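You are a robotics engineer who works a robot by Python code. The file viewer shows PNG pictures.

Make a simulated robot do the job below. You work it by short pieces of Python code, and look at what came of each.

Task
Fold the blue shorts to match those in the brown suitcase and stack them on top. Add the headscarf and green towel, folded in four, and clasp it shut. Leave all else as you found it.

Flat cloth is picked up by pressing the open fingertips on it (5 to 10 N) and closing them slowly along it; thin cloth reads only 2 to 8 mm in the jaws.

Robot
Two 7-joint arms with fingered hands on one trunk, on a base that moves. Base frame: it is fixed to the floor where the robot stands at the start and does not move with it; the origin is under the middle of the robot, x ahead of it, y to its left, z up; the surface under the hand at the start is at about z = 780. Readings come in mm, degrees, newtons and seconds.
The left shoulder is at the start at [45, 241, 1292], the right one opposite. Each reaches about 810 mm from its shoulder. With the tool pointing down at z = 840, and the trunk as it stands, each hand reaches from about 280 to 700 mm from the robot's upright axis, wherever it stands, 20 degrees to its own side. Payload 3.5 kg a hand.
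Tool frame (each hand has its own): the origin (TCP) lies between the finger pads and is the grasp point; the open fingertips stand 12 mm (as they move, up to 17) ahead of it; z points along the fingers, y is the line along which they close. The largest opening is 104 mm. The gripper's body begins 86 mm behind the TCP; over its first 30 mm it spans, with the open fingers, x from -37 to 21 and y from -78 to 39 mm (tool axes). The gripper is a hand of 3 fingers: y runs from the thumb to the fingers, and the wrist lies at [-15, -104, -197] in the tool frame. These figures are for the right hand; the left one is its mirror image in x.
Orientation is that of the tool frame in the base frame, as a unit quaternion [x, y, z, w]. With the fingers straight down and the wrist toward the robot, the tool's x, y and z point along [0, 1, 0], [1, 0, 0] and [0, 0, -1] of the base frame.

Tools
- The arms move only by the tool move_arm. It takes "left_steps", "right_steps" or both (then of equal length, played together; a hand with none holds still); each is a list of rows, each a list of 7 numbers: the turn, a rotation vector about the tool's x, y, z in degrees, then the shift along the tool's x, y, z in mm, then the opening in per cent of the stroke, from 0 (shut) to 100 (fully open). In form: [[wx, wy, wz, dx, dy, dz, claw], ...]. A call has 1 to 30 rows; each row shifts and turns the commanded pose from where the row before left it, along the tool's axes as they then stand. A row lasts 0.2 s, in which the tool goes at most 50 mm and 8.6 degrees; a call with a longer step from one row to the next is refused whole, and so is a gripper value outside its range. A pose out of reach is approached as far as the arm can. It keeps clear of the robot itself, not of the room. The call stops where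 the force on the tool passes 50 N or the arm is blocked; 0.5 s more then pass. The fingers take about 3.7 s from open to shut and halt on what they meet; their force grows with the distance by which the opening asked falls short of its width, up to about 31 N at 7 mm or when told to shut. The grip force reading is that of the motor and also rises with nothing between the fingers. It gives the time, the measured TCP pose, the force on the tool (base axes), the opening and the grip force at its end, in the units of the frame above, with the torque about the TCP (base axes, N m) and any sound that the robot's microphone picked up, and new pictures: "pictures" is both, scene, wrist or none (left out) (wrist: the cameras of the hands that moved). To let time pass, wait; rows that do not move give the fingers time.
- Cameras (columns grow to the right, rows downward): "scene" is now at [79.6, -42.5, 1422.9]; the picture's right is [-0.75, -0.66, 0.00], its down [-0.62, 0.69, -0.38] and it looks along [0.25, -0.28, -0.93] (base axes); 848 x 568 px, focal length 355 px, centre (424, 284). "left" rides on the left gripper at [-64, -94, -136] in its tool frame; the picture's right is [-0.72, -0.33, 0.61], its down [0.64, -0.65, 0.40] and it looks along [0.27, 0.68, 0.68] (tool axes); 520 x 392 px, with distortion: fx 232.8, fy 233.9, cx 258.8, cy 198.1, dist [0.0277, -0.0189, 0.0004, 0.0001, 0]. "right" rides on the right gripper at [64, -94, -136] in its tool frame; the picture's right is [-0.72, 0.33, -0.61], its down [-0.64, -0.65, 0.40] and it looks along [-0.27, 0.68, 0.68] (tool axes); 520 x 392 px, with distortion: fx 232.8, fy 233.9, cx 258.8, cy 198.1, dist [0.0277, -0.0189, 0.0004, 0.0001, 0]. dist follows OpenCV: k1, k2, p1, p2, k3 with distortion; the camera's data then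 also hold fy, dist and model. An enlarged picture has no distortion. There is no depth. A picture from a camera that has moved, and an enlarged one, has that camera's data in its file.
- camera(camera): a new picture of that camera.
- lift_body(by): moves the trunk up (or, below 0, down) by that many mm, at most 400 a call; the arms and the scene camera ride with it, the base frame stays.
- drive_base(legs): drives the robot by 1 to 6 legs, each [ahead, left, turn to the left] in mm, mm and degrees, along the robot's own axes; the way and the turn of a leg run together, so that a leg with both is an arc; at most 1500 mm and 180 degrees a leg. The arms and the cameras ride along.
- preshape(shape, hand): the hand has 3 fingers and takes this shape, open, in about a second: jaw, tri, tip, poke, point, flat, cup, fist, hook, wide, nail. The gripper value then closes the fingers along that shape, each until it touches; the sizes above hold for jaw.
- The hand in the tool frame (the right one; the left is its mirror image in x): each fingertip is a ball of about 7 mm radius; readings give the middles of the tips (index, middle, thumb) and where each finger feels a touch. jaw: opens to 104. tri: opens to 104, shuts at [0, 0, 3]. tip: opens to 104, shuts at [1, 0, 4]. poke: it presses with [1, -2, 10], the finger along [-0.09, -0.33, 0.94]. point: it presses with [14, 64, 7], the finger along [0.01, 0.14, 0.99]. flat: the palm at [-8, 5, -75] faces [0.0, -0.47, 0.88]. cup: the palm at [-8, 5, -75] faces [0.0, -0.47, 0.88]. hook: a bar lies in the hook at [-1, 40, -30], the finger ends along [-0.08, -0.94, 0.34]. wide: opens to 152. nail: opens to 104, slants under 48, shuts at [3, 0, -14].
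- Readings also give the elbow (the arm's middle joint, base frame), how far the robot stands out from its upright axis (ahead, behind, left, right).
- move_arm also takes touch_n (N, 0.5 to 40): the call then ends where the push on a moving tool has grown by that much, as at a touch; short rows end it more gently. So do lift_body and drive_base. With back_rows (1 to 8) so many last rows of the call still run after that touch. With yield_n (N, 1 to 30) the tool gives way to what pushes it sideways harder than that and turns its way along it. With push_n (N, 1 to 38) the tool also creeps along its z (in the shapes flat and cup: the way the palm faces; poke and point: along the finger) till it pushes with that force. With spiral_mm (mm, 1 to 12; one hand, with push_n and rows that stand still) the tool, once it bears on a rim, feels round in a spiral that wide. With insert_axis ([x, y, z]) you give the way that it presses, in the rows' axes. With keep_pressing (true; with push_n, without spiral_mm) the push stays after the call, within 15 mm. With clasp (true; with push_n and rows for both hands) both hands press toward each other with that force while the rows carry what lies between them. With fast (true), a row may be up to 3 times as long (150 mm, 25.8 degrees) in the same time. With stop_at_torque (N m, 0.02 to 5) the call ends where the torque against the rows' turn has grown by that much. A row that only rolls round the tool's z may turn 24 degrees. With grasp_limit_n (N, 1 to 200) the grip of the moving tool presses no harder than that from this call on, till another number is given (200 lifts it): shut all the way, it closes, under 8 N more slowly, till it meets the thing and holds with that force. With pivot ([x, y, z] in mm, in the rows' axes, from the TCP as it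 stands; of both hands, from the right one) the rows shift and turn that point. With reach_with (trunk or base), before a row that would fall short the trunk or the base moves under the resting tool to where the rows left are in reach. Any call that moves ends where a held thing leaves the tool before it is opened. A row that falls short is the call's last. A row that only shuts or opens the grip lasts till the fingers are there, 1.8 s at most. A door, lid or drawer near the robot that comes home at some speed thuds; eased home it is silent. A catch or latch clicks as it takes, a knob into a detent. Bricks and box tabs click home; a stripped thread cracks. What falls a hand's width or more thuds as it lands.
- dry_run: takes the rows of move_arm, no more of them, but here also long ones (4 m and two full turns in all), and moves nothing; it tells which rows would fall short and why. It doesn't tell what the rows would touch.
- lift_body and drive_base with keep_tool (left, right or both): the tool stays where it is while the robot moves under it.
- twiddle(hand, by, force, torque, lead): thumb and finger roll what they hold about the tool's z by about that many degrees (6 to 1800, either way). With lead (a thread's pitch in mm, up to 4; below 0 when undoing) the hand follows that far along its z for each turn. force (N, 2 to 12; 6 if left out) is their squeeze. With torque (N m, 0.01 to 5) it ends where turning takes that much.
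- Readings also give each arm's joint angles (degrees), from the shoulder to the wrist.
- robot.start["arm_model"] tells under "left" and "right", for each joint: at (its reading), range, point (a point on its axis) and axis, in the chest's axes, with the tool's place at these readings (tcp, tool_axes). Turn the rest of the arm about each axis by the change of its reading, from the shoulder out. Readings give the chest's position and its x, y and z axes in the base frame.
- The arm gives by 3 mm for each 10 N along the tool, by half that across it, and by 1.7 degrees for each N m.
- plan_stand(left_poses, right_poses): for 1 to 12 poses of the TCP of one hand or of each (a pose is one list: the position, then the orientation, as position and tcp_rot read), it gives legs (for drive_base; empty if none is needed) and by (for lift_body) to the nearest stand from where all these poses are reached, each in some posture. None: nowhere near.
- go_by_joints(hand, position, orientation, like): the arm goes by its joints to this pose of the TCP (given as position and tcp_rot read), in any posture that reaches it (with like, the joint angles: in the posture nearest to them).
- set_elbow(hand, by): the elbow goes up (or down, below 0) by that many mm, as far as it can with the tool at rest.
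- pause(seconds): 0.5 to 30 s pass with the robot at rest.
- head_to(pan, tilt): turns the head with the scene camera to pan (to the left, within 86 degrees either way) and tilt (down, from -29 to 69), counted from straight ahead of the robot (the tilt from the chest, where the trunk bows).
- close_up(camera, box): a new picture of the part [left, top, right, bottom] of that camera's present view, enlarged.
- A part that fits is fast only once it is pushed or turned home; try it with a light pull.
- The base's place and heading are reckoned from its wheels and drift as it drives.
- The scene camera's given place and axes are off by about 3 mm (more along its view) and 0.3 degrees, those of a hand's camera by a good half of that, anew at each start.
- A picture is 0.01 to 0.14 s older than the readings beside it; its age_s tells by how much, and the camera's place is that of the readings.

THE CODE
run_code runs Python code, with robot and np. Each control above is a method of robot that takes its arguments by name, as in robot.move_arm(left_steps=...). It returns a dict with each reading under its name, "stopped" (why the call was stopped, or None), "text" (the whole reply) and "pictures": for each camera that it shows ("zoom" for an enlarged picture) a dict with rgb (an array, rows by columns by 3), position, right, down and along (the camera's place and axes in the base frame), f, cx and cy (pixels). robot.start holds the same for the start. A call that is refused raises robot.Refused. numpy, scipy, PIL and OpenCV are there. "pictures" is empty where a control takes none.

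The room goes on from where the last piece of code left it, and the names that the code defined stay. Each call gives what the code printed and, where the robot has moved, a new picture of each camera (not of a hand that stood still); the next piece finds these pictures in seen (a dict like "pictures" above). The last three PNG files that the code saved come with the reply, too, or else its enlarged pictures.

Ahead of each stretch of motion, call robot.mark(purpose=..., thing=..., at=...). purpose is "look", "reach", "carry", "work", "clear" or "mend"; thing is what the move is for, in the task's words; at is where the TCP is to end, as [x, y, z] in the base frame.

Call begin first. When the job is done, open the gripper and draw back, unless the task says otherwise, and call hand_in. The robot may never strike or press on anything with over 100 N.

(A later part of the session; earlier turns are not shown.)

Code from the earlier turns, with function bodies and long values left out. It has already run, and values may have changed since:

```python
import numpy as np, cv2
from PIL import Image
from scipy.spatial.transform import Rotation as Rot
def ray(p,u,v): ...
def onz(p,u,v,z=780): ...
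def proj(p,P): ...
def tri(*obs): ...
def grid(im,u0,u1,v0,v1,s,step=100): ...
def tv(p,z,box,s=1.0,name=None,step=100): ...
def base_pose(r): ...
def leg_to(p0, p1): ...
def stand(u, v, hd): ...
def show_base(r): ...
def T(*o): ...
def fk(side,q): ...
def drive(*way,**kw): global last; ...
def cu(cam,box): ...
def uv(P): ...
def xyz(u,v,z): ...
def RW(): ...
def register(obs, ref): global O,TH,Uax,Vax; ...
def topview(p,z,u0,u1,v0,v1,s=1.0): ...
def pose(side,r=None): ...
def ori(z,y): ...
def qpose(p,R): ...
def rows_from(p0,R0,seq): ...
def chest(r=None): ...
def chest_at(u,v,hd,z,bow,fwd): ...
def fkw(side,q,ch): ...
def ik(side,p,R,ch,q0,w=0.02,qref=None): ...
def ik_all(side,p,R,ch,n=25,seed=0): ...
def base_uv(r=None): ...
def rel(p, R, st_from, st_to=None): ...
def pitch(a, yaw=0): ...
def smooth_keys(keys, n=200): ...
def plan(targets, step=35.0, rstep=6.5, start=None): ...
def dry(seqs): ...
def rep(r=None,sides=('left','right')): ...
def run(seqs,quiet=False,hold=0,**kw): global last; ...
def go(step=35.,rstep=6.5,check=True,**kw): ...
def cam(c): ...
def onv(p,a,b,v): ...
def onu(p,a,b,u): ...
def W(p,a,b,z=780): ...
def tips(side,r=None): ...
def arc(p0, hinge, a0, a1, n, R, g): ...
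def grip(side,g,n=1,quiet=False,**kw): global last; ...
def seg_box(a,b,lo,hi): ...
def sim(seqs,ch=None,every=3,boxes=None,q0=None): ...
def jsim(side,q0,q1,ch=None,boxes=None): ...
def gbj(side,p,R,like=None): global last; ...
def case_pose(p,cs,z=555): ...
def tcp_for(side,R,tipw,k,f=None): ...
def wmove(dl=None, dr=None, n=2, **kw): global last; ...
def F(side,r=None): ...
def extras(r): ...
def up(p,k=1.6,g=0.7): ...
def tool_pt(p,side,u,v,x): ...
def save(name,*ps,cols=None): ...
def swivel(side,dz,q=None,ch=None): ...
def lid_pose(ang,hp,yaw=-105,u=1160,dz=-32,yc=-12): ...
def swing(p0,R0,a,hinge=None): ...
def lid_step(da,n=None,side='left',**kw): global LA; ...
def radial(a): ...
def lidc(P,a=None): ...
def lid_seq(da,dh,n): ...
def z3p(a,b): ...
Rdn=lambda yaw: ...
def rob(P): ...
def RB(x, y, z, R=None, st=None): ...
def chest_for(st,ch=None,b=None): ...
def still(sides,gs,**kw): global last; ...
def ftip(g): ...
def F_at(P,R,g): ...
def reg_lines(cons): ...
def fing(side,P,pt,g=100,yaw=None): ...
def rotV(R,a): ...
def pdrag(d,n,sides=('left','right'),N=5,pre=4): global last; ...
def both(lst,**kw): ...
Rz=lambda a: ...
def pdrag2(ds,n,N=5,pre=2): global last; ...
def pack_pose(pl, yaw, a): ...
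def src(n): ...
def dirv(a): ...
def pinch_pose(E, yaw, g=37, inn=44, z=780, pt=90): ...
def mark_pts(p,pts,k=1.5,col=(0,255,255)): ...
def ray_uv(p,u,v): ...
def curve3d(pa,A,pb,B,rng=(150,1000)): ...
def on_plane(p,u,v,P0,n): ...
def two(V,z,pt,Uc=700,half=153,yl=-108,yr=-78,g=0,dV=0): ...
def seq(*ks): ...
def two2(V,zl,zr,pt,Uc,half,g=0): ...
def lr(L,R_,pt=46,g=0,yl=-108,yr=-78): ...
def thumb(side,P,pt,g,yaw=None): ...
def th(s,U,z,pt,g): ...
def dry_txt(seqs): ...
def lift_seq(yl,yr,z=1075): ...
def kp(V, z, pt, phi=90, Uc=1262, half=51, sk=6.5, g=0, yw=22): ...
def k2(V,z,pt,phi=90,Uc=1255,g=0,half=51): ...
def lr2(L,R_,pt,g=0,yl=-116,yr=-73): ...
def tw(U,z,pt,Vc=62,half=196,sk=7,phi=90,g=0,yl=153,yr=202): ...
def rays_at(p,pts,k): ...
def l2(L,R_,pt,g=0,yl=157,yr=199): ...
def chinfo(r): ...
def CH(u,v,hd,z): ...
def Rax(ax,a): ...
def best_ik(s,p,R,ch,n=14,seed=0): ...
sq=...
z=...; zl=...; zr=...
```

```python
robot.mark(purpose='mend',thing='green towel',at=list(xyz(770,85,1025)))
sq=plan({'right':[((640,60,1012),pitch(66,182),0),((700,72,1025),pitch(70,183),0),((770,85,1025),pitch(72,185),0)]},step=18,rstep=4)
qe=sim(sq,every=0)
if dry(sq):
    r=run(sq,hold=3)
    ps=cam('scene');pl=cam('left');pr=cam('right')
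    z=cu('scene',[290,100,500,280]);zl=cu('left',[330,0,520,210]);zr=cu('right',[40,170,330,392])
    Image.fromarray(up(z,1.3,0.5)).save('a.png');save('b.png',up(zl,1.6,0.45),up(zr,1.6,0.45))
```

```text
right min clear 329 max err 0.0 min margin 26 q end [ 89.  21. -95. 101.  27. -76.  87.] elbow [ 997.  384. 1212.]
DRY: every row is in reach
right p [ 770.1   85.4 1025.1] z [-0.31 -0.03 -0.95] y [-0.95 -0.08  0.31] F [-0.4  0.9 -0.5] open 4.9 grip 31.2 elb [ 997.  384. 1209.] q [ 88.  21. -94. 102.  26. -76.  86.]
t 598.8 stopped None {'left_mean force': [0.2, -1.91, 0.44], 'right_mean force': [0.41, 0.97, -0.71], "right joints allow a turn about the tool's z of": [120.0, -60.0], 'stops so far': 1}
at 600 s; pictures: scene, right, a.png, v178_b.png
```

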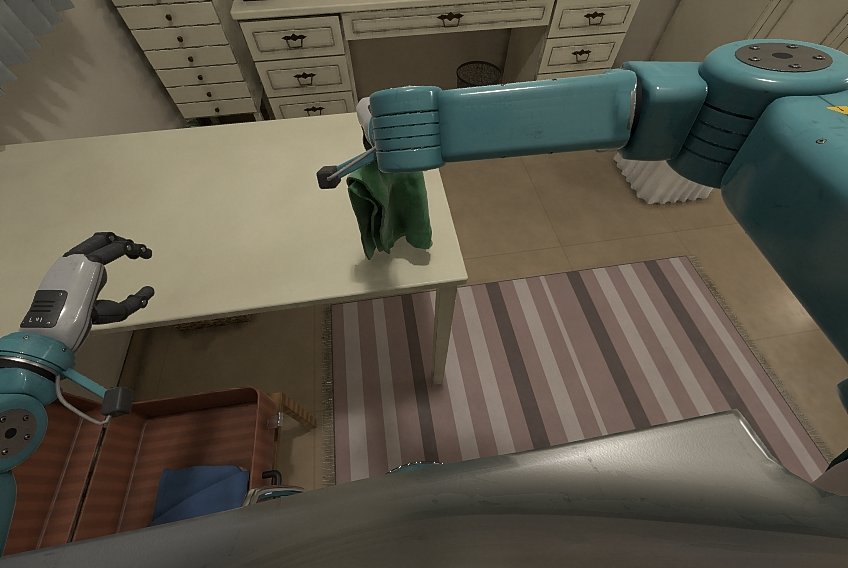

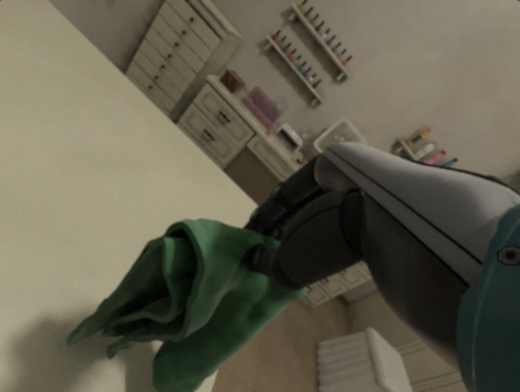

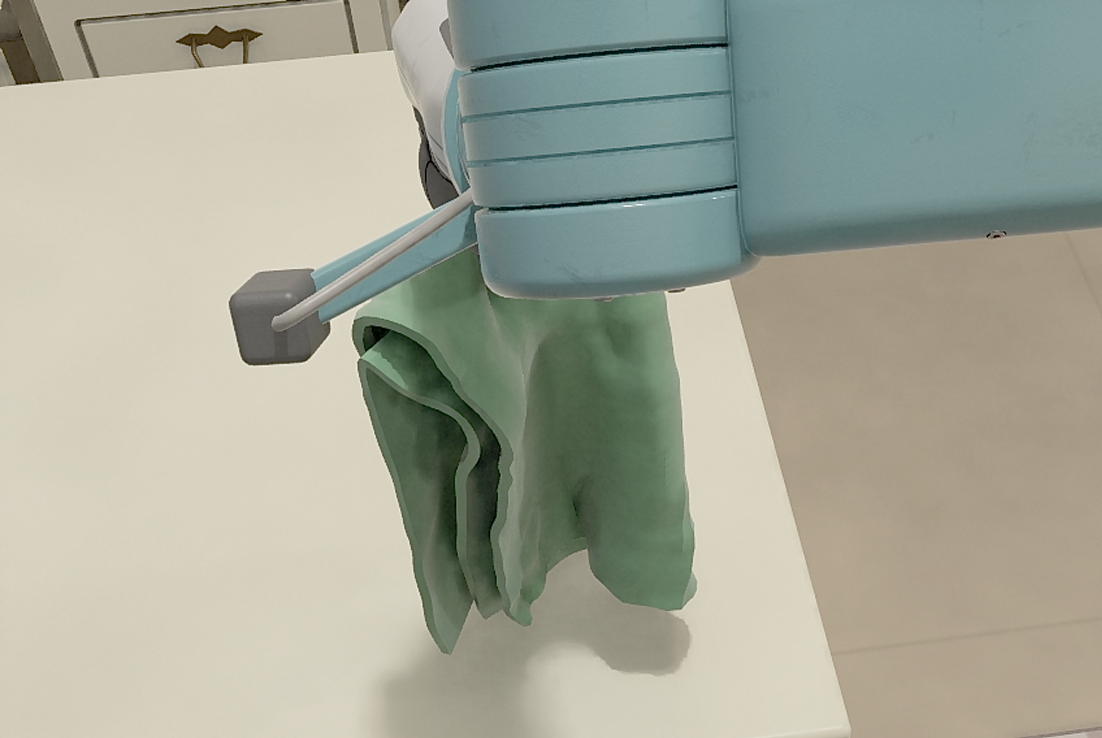

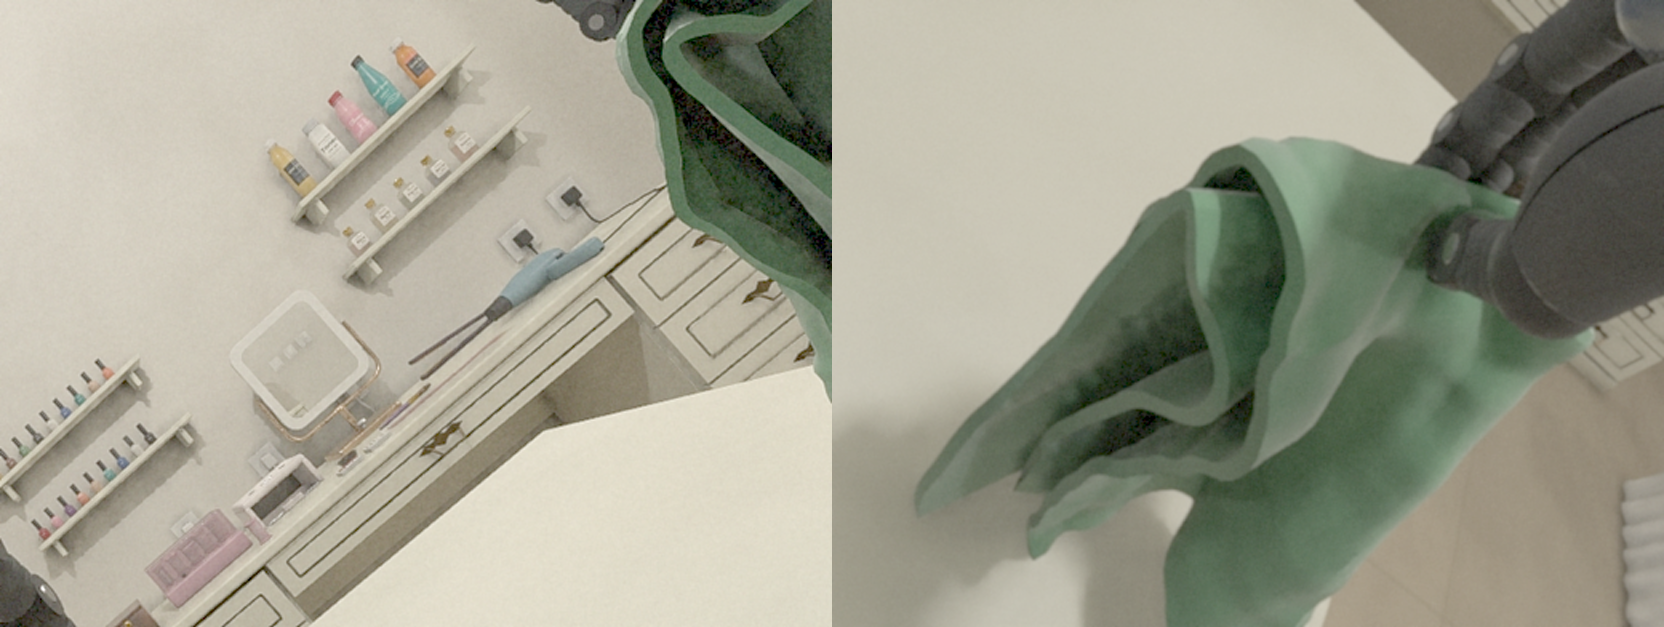

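```python
print('outer top',T((z,362/1.3,322/1.3),(zr,(1240-832)/1.6,148/1.6)))
print('inner top',T((z,362/1.3,360/1.3),(zr,(1190-832)/1.6,192/1.6),(zl,670/1.6,42/1.6)))
print('inner near bulge',T((z,475/1.3,450/1.3),(zr,(1215-832)/1.6,410/1.6)))
print('outer near bulge',T((z,508/1.3,455/1.3),(zr,(1250-832)/1.6,468/1.6)))
print('far inner corner',T((z,448/1.3,652/1.3),(zr,(917-832)/1.6,515/1.6)))
def RL(pt,roll,yaw=180):
    R=pitch(pt,yaw);return R@Rot.from_euler('y',roll,degrees=True).as_matrix()
for ro in(50,-50): print(ro,RL(72,ro)[:,2].round(2))
```

```text
outer top (array([ 829.8,   36.5, 1055.9]), [0.8, 0.8])
inner top (array([ 805.9,   34.3, 1015.7]), [4.0, 2.1, 2.3])
inner near bulge (array([826. ,  68.9, 990.4]), [2.8, 2.8])
outer near bulge (array([832.4,  80.7, 992.5]), [2.8, 2.8])
far inner corner (array([821. ,  43.2, 858.9]), [2.8, 2.8])
50 [-0.2 -0.8 -0.6]
-50 [-0.2  0.8 -0.6]
at 600 s; pictures: none, as the robot has not moved
```

```python
robot.mark(purpose='reach',thing='green towel',at=list(xyz(785,42,1000)))
Rl=RL(72,-52,183)
sq=plan({'left':[((800,-110,1030),RL(66,-40,180),70),((782,-55,1030),Rl,75)]},step=25,rstep=6)
qe=sim(sq,every=3)
if dry(sq):
    r=run(sq)
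    ps=cam('scene');pl=cam('left');pr=cam('right')
    z=cu('scene',[230,100,480,290])
    Image.fromarray(up(z,1.3,0.5)).save('a.png');save('b.png',up(pl,1.8,0.5),up(pr,1.8,0.5))
```

```text
left 0 q [-14.  28.  11. 129.  37. -30.  -0.] err 0.0 elbow [1353. -323.  992.] clear 332
left 3 q [  2.  27.   5. 124.  42. -45.  10.] err 0.0 elbow [1278. -315.  981.] clear 328
left 6 q [ 17.  23.  -2. 115.  49. -54.  17.] err 0.0 elbow [1208. -294.  983.] clear 326
left 9 q [ 23.  14.  -6. 105.  51. -55.  22.] err 0.0 elbow [1173. -249.  980.] clear 309
left min clear 309 max err 0.0 min margin 15 q end [ 23.  14.  -6. 105.  51. -55.  22.] elbow [1173. -249.  980.]
DRY: every row is in reach
left p [ 781.   -55.  1030.6] z [-0.23  0.78 -0.59] y [-0.95 -0.05  0.31] F [ 1.6 -1.7 -0.6] open 79.5 grip 0.0 elb [1172. -250.  980.] q [ 24.  14.  -6. 105.  51. -55.  22.]
t 603.1 stopped None {"left joints allow a turn about the tool's z of": [170.0, -160.0], 'stops so far': 1}
at 603 s; pictures: scene, left, a.png, v179_b.png
```

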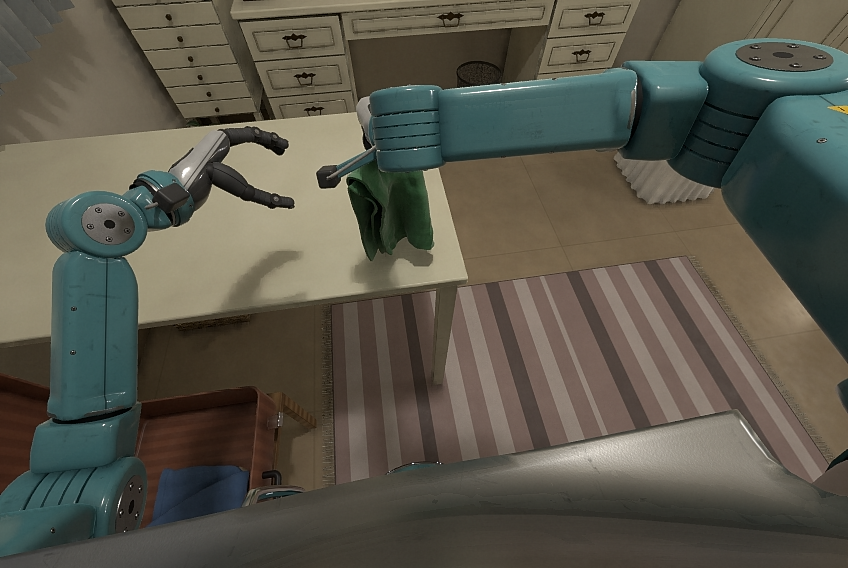

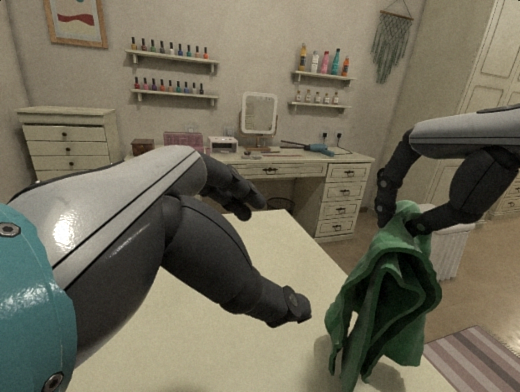

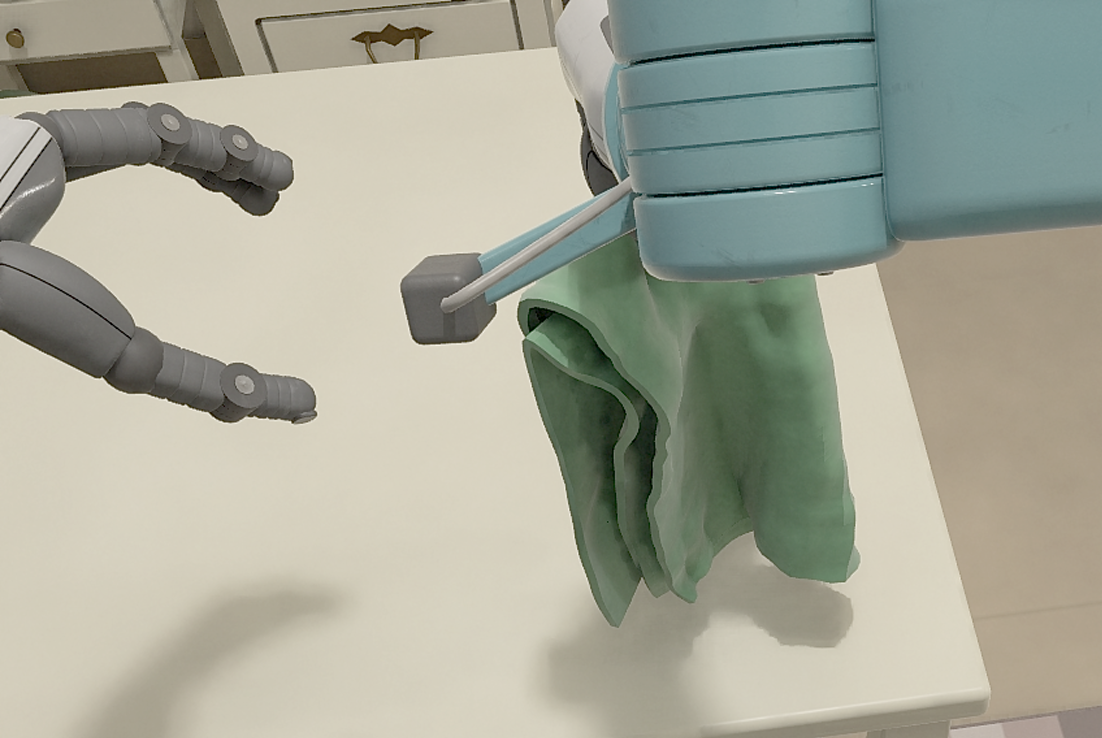

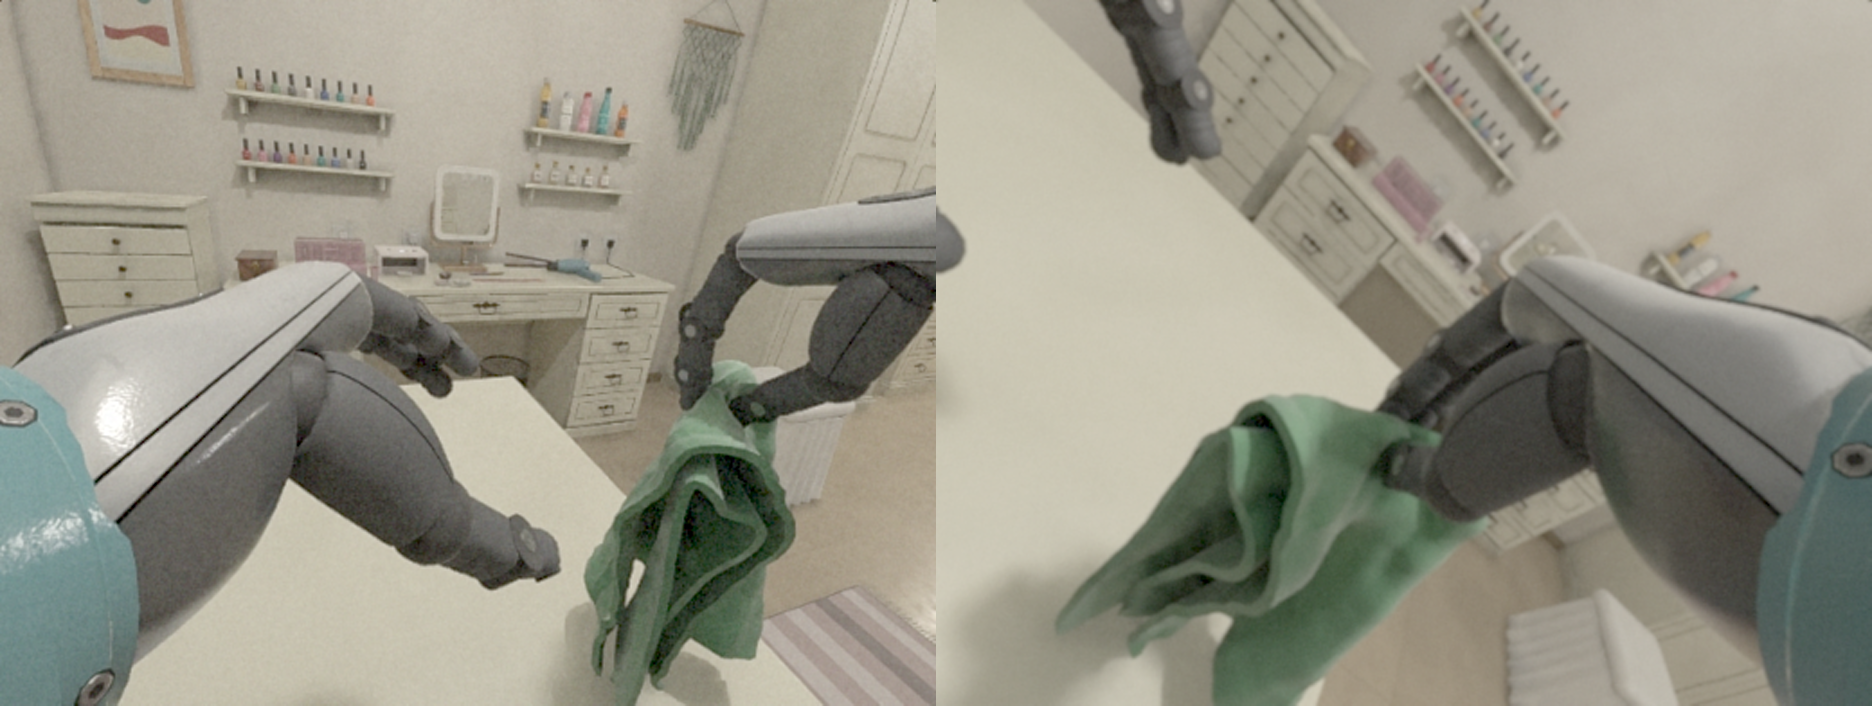

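```python
zl=cu('left',[290,185,500,392]);zr=cu('right',[40,190,300,392])
Image.fromarray(up(zl,2.2,0.45)).save('a.png');Image.fromarray(up(zr,2.2,0.45)).save('b.png');print(uv(zl['position']),uv(zr['position']))
```

```text
[ 915.2 -116.9 1129. ] [ 905.6   32.9 1125.3]
at 603 s; pictures: a.png, b.png
```

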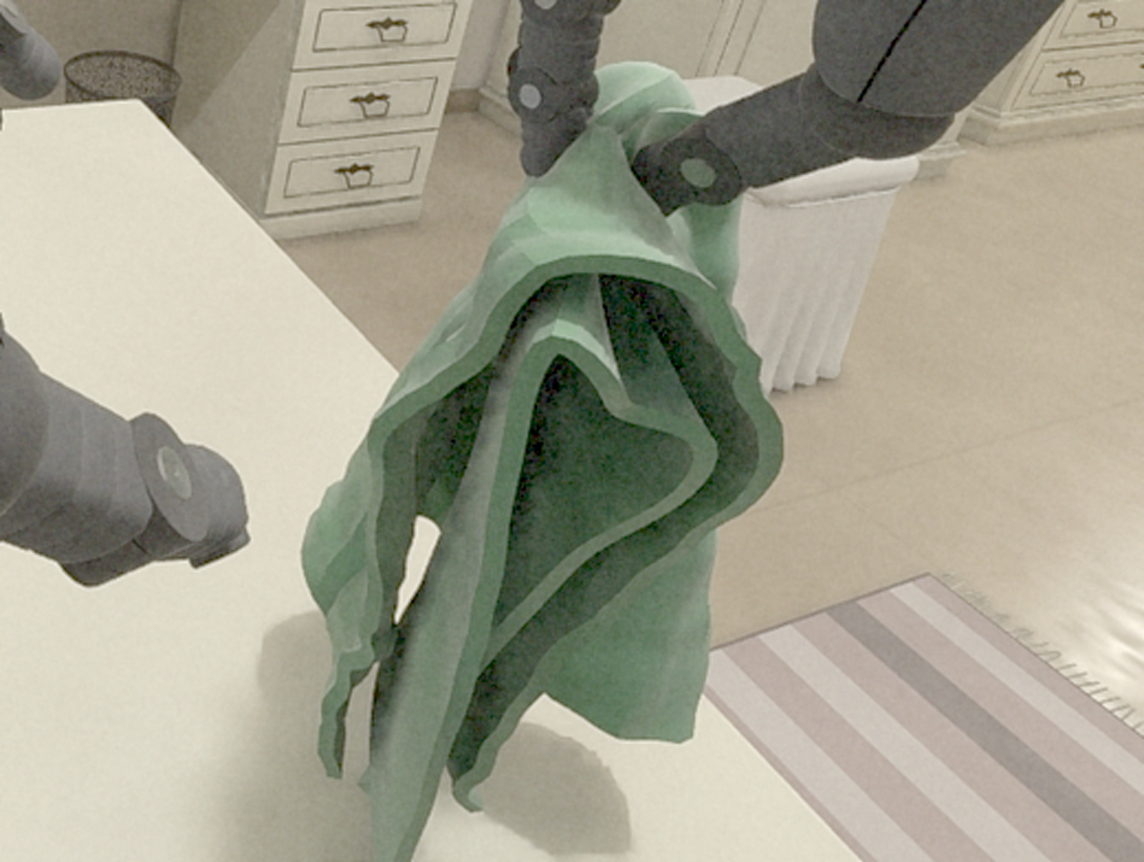

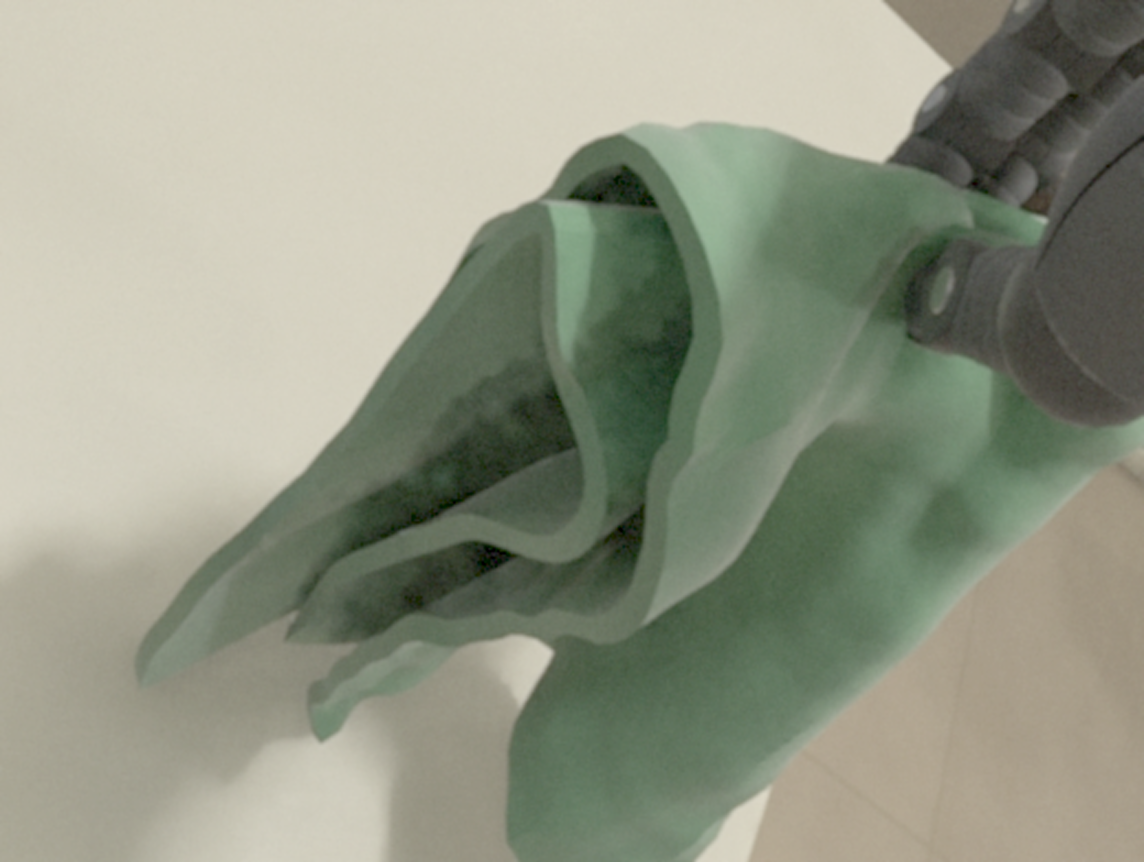

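```python
k=2.2
oL=np.array([(385,425),(440,385),(490,345),(520,295),(580,265),(660,272),(715,305),(745,370),(772,440),(750,505),(690,550),(560,650),(490,750),(465,800)])/k
oR=np.array([(480,240),(550,200),(580,160),(625,145),(665,190),(700,280),(700,370),(670,460),(655,560),(625,625),(560,632),(480,628),(400,630),(340,675),(322,735)])/k
iL=np.array([(400,860),(450,720),(490,570),(515,430),(535,365),(555,345),(590,370),(620,410),(680,430),(705,460),(670,510),(570,575),(490,660)])/k
iR=np.array([(145,680),(200,580),(320,465),(420,340),(480,250),(540,215),(550,320),(590,440),(595,520),(550,550),(470,525),(350,565),(290,635)])/k
print(curve3d(zl,oL[3:7],zr,oR[:6],(120,420)).round(0));print(curve3d(zl,oL[7:],zr,oR[5:],(120,420)).round(0))
print(curve3d(zl,iL[:6],zr,iR[:6],(120,420)).round(0));print(curve3d(zl,iL[6:],zr,iR[5:],(120,420)).round(0))
print('inner top',T((zl,555/k,342/k),(zr,542/k,212/k)),'outer near corner',T((zl,468/k,805/k),(zr,322/k,738/k)),'fold near corner',T((zl,690/k,740/k),(z,845/1.3,580/1.3)))
print('far outer kink',T((zl,380/k,428/k),(zr,478/k,240/k)),'far outer corner', T((zl,332/k,775/k),(z,625/1.3,560/1.3)))
```

```text
[[ 780.   59.  999.    0.]
 [ 799.   49. 1022.    0.]
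 [ 823.   35. 1039.    0.]
 [ 833.   34. 1041.    1.]]
[[ 823.   70. 1011.    0.]
 [ 827.   80.  995.    1.]
 [ 829.   80.  979.    1.]
 [ 823.   78.  961.    0.]
 [ 811.   72.  914.    0.]
 [ 802.   76.  861.    0.]
 [ 795.   86.  821.    0.]]
[[ 810.   45.  841.    0.]
 [ 813.   39.  906.    0.]
 [ 810.   39.  952.    0.]
 [ 807.   35.  990.    1.]
 [ 807.   35. 1006.    0.]
 [ 809.   35. 1013.    0.]]
[[ 811.   45. 1006.    1.]
 [ 810.   60.  992.    0.]
 [ 818.   67.  992.    0.]
 [ 823.   70.  988.    0.]
 [ 826.   60.  981.    0.]
 [ 813.   60.  947.    0.]
 [ 806.   57.  909.    0.]]
inner top (array([ 807.7,   36.2, 1013.5]), [1.0, 1.0]) outer near corner (array([795.9,  87.6, 818.9]), [0.3, 0.3]) fold near corner (array([805.9, 157.2, 838.5]), [2.4, 2.4])
far outer kink (array([776.4,  32.5, 962.6]), [0.7, 0.7]) far outer corner (array([778.4,  47.5, 836.9]), [6.5, 6.5])
at 603 s; pictures: none, as the robot has not moved
```

```python
def RR(pt,tw_,yaw=180): return pitch(pt,yaw)@Rot.from_euler('z',tw_,degrees=True).as_matrix()
print(RR(80,25)[:,1].round(2))
robot.mark(purpose='work',thing='green towel',at=list(xyz(848,105,806)))
keys={'left':[((820,-120,1000),RL(58,-30,172),55),((880,-170,930),pitch(42,158),42),((890,-170,915),pitch(40,158),42)],
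      'right':[((705,98,1025),RR(69,8),0),((640,105,1015),RR(66,25),0),((648,105,988),RR(66,25),0)]}
sq=plan(keys,step=18,rstep=5)
qe=sim(sq,every=0)
lay=[((690,105,968),RR(63,25),0),((745,105,925),RR(57,23),0),((795,105,875),RR(50,20),0),((830,105,835),RR(43,17),0),((848,105,808),RR(38,14),0)]
sim({'right':[(np.array(p,float),R,g) for p,R,g in lay]},every=1,q0=qe)
dry(sq)
```

```text
[-0.9  0.4  0.2]
left min clear 263 max err 0.0 min margin 26 q end [-14.  39. -11. 114.  51.   3. -20.] elbow [1345. -360. 1014.]
right min clear 319 max err 0.0 min margin 26 q end [ 82.   3. -92.  59.  19. -72. 102.] elbow [ 993.  289. 1177.]
right 0 q [ 78.   8. -95.  73.  12. -80. 110.] err 0.0 elbow [ 998.  316. 1159.] clear 292
right 1 q [  72.   11. -101.   85.   -0.  -88.  120.] err 0.0 elbow [1012.  333. 1125.] clear 239
right 2 q [  65.   10. -110.   86.  -14.  -94.  129.] err 0.0 elbow [1032.  331. 1087.] clear 197
right 3 q [  58.    7. -117.   80.  -24.  -98.  136.] err 0.0 elbow [1055.  317. 1055.] clear 183
right 4 q [  53.    4. -122.   72.  -30.  -99.  140.] err 0.0 elbow [1074.  302. 1034.] clear 183
right min clear 183 max err 0.0 min margin 16 q end [  53.    4. -122.   72.  -30.  -99.  140.] elbow [1074.  302. 1034.]
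DRY: every row is in reach
at 603 s; pictures: scene
```

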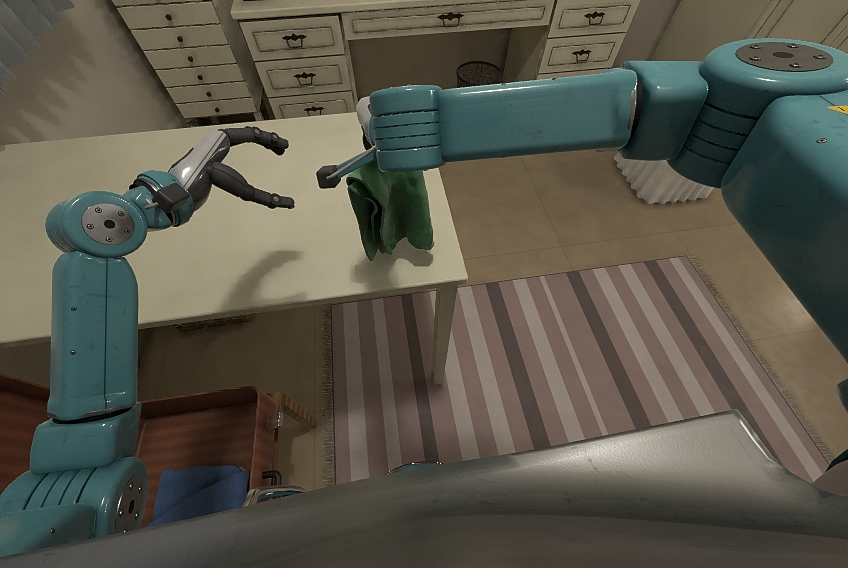

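```python
r=robot.set_elbow(hand='right',by=-200);last=r;rep(r,('right',))
sq=plan(keys,step=18,rstep=5)
qe=sim(sq,every=0)
sim({'right':[(np.array(p,float),R,g) for p,R,g in lay]},every=0,q0=qe)
if dry(sq):
    r=run(sq,hold=2)
    ps=cam('scene');pl=cam('left');pr=cam('right')
    z=cu('scene',[300,90,500,260]);zl=cu('left',[330,40,520,250]);zr=cu('right',[40,170,330,392])
    Image.fromarray(up(z,1.3,0.5)).save('a.png');save('b.png',up(zl,1.6,0.45),up(zr,1.6,0.45))
```

```text
right p [ 769.6   85.8 1024.7] z [-0.31 -0.03 -0.95] y [-0.95 -0.08  0.31] F [-0.5  0.3 -1. ] open 4.9 grip 30.8 elb [1101.  261. 1015.] q [ 39.  -5. -32. 102. -12. -84.  27.]
t 605.1 stopped None {'stops so far': 1}
left min clear 263 max err 0.0 min margin 26 q end [-14.  39. -11. 114.  51.   3. -21.] elbow [1345. -360. 1015.]
right min clear 319 max err 0.0 min margin 8 q end [ 53. -14. -27.  58. -34. -67.  64.] elbow [1056.  216. 1074.]
right min clear 183 max err 0.0 min margin 11 q end [ 15.   4. -59.  72. -85. -64. 119.] elbow [1220.  303.  954.]
DRY: every row is in reach
left p [ 890.9 -169.2  914.1] z [-0.71  0.29 -0.64] y [-0.6   0.24  0.77] F [ 1.5 -2.4  0.9] open 42.3 grip 0.1 elb [1346. -359. 1014.] q [-14.  38. -12. 114.  55.   3. -24.]
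right p [648.2 104.5 988.1] z [-0.4   0.   -0.91] y [-0.83  0.42  0.37] F [-1.4  0.3 -1. ] open 2.9 grip 31.0 elb [1024.  265. 1105.] q [ 64.  -3. -55.  58. -10. -73.  80.]
t 609.1 stopped None {'left_mean force': [0.23, -2.37, 0.57], 'right_mean force': [-0.64, 0.51, -0.67], "left joints allow a turn about the tool's z of": [260.0, -30.0], "right joints allow a turn about the tool's z of": [30.0, -110.0], 'stops so far': 1}
at 610 s; pictures: scene, right, left, a.png, v180_b.png
```

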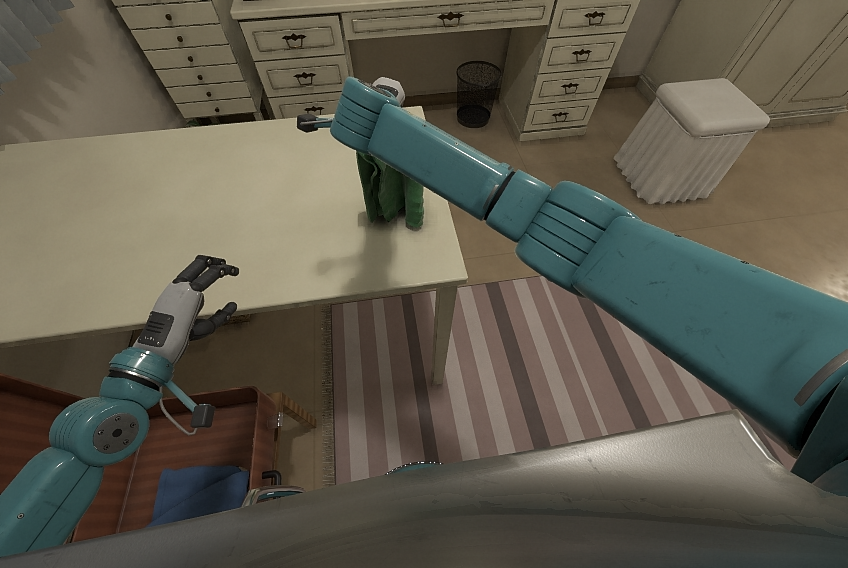

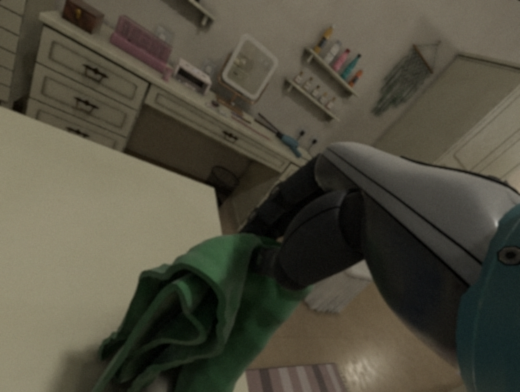

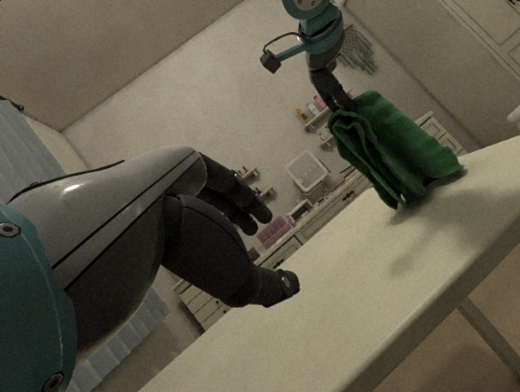

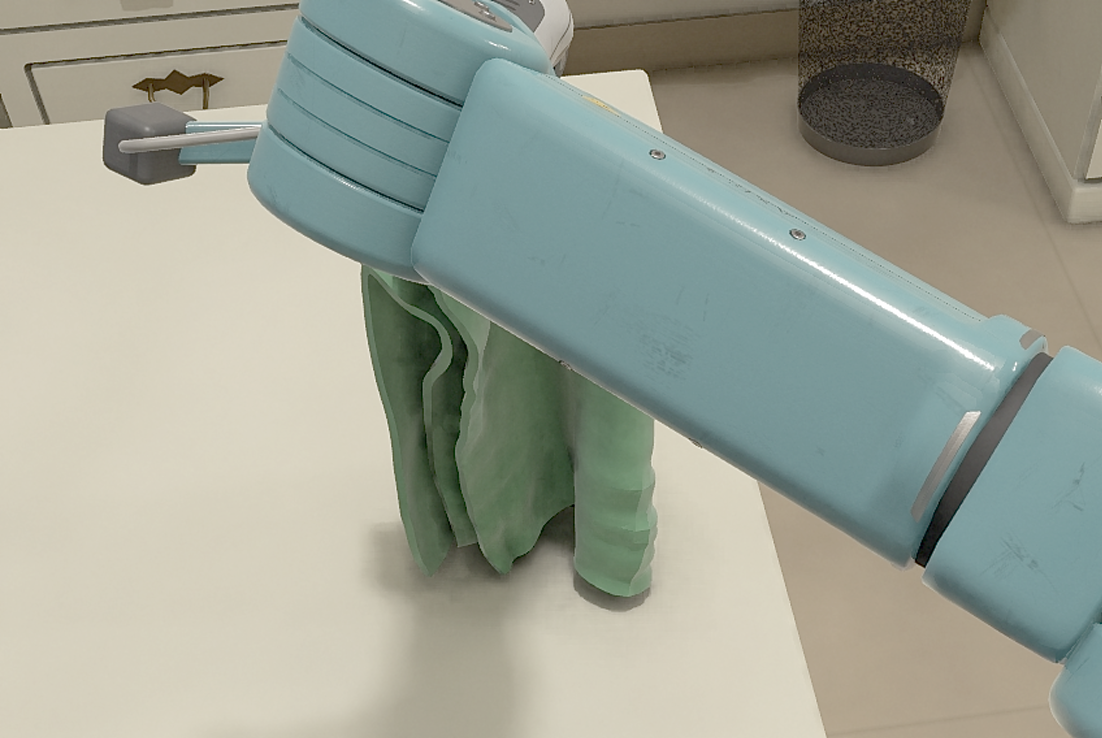

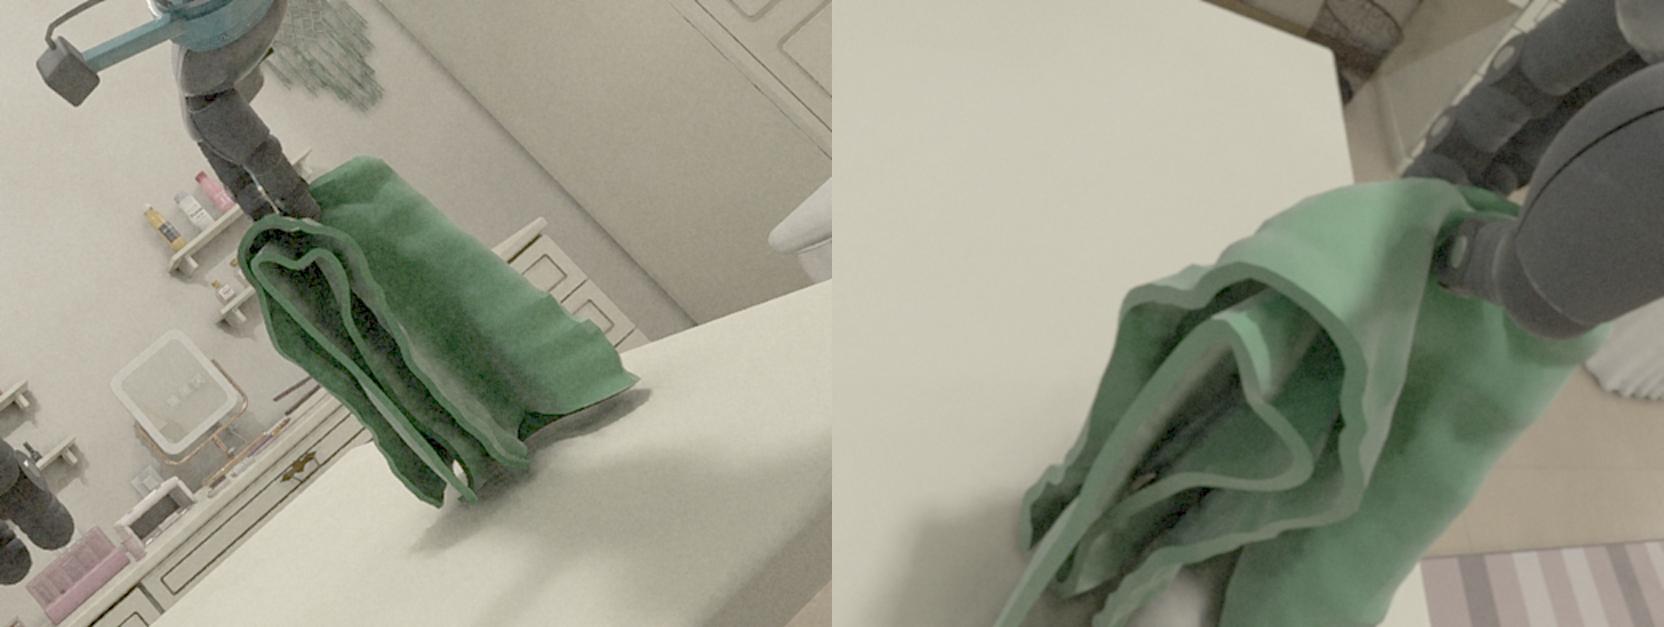

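```python
lay=[((690,105,970),RR(64,24),0),((745,105,927),RR(58,22),0),((785,105,885),RR(53,19),0)]
sq=plan({'right':lay},step=14,rstep=4)
if dry(sq):
    r=run(sq)
    ps=cam('scene');pl=cam('left');pr=cam('right')
    z=cu('scene',[300,120,500,290]);zl=cu('left',[330,60,520,270]);zr=cu('right',[20,130,330,392])
    Image.fromarray(up(z,1.3,0.5)).save('a.png');save('b.png',up(zl,1.6,0.45),up(zr,1.6,0.45))
```

```text
DRY: every row is in reach
right p [785.6 104.3 885.1] z [-0.6 -0.  -0.8] y [-0.75  0.33  0.57] F [-2.  -0.2 -0.9] open 1.7 grip 30.9 elb [1114.  332. 1002.] q [ 38.  11. -70.  87. -38. -79.  98.]
t 613.9 stopped None {"right joints allow a turn about the tool's z of": [60.0, -130.0], 'stops so far': 1}
at 614 s; pictures: scene, right, a.png, v181_b.png
```

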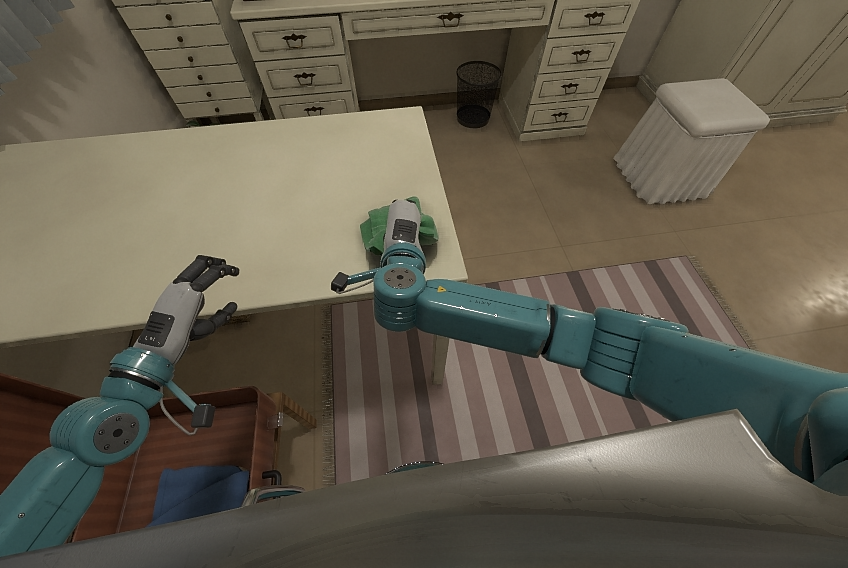

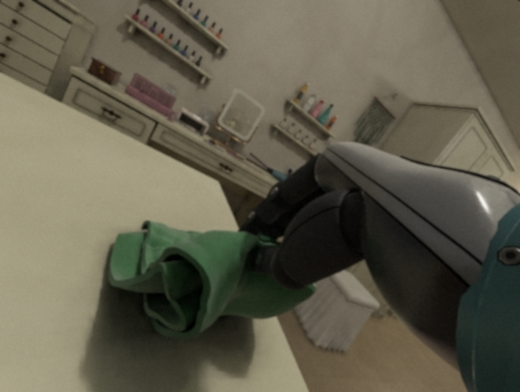

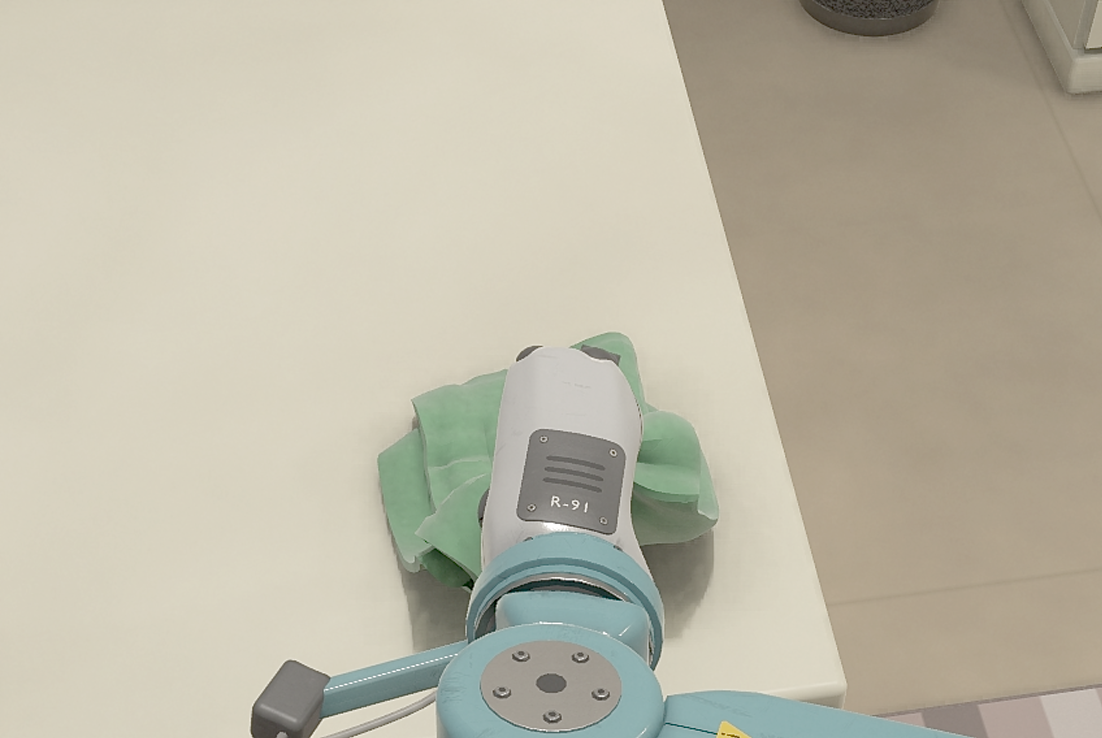

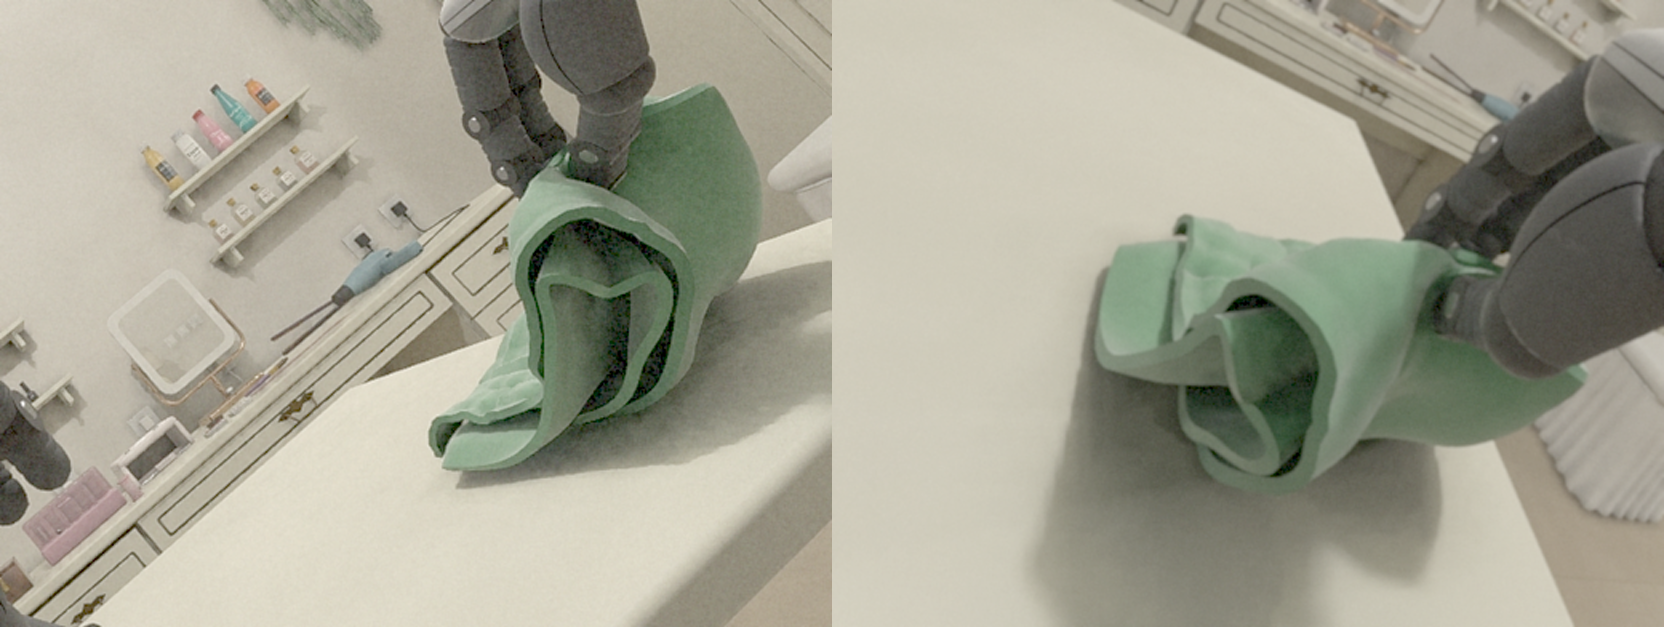

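```python
lay=[((820,105,848),RR(46,14),0),((846,105,812),RR(38,8),0)]
sq=plan({'right':lay},step=12,rstep=4)
sim(sq,every=0)
if dry(sq):
    r=run(sq)
    ps=cam('scene');pl=cam('left');pr=cam('right')
    z=cu('scene',[310,160,510,330]);zl=cu('left',[330,100,520,310]);zr=cu('right',[20,110,330,372])
    Image.fromarray(up(z,1.3,0.5)).save('a.png');save('b.png',up(zl,1.6,0.45),up(zr,1.6,0.45))
```

```text
right min clear 181 max err 0.0 min margin 34 q end [ 31.  12. -84.  74. -65. -78. 119.] elbow [1155.  338.  979.]
DRY: every row is in reach
right p [845.8 104.6 811.9] z [-0.79 -0.   -0.61] y [-0.61  0.14  0.78] F [-2.8  1.6  2.8] open 1.7 grip 31.0 elb [1156.  337.  978.] q [ 31.  12. -84.  74. -65. -77. 119.]
t 616.2 stopped None {"right joints allow a turn about the tool's z of": [60.0, -140.0], 'stops so far': 1}
at 616 s; pictures: scene, right, a.png, v182_b.png
```

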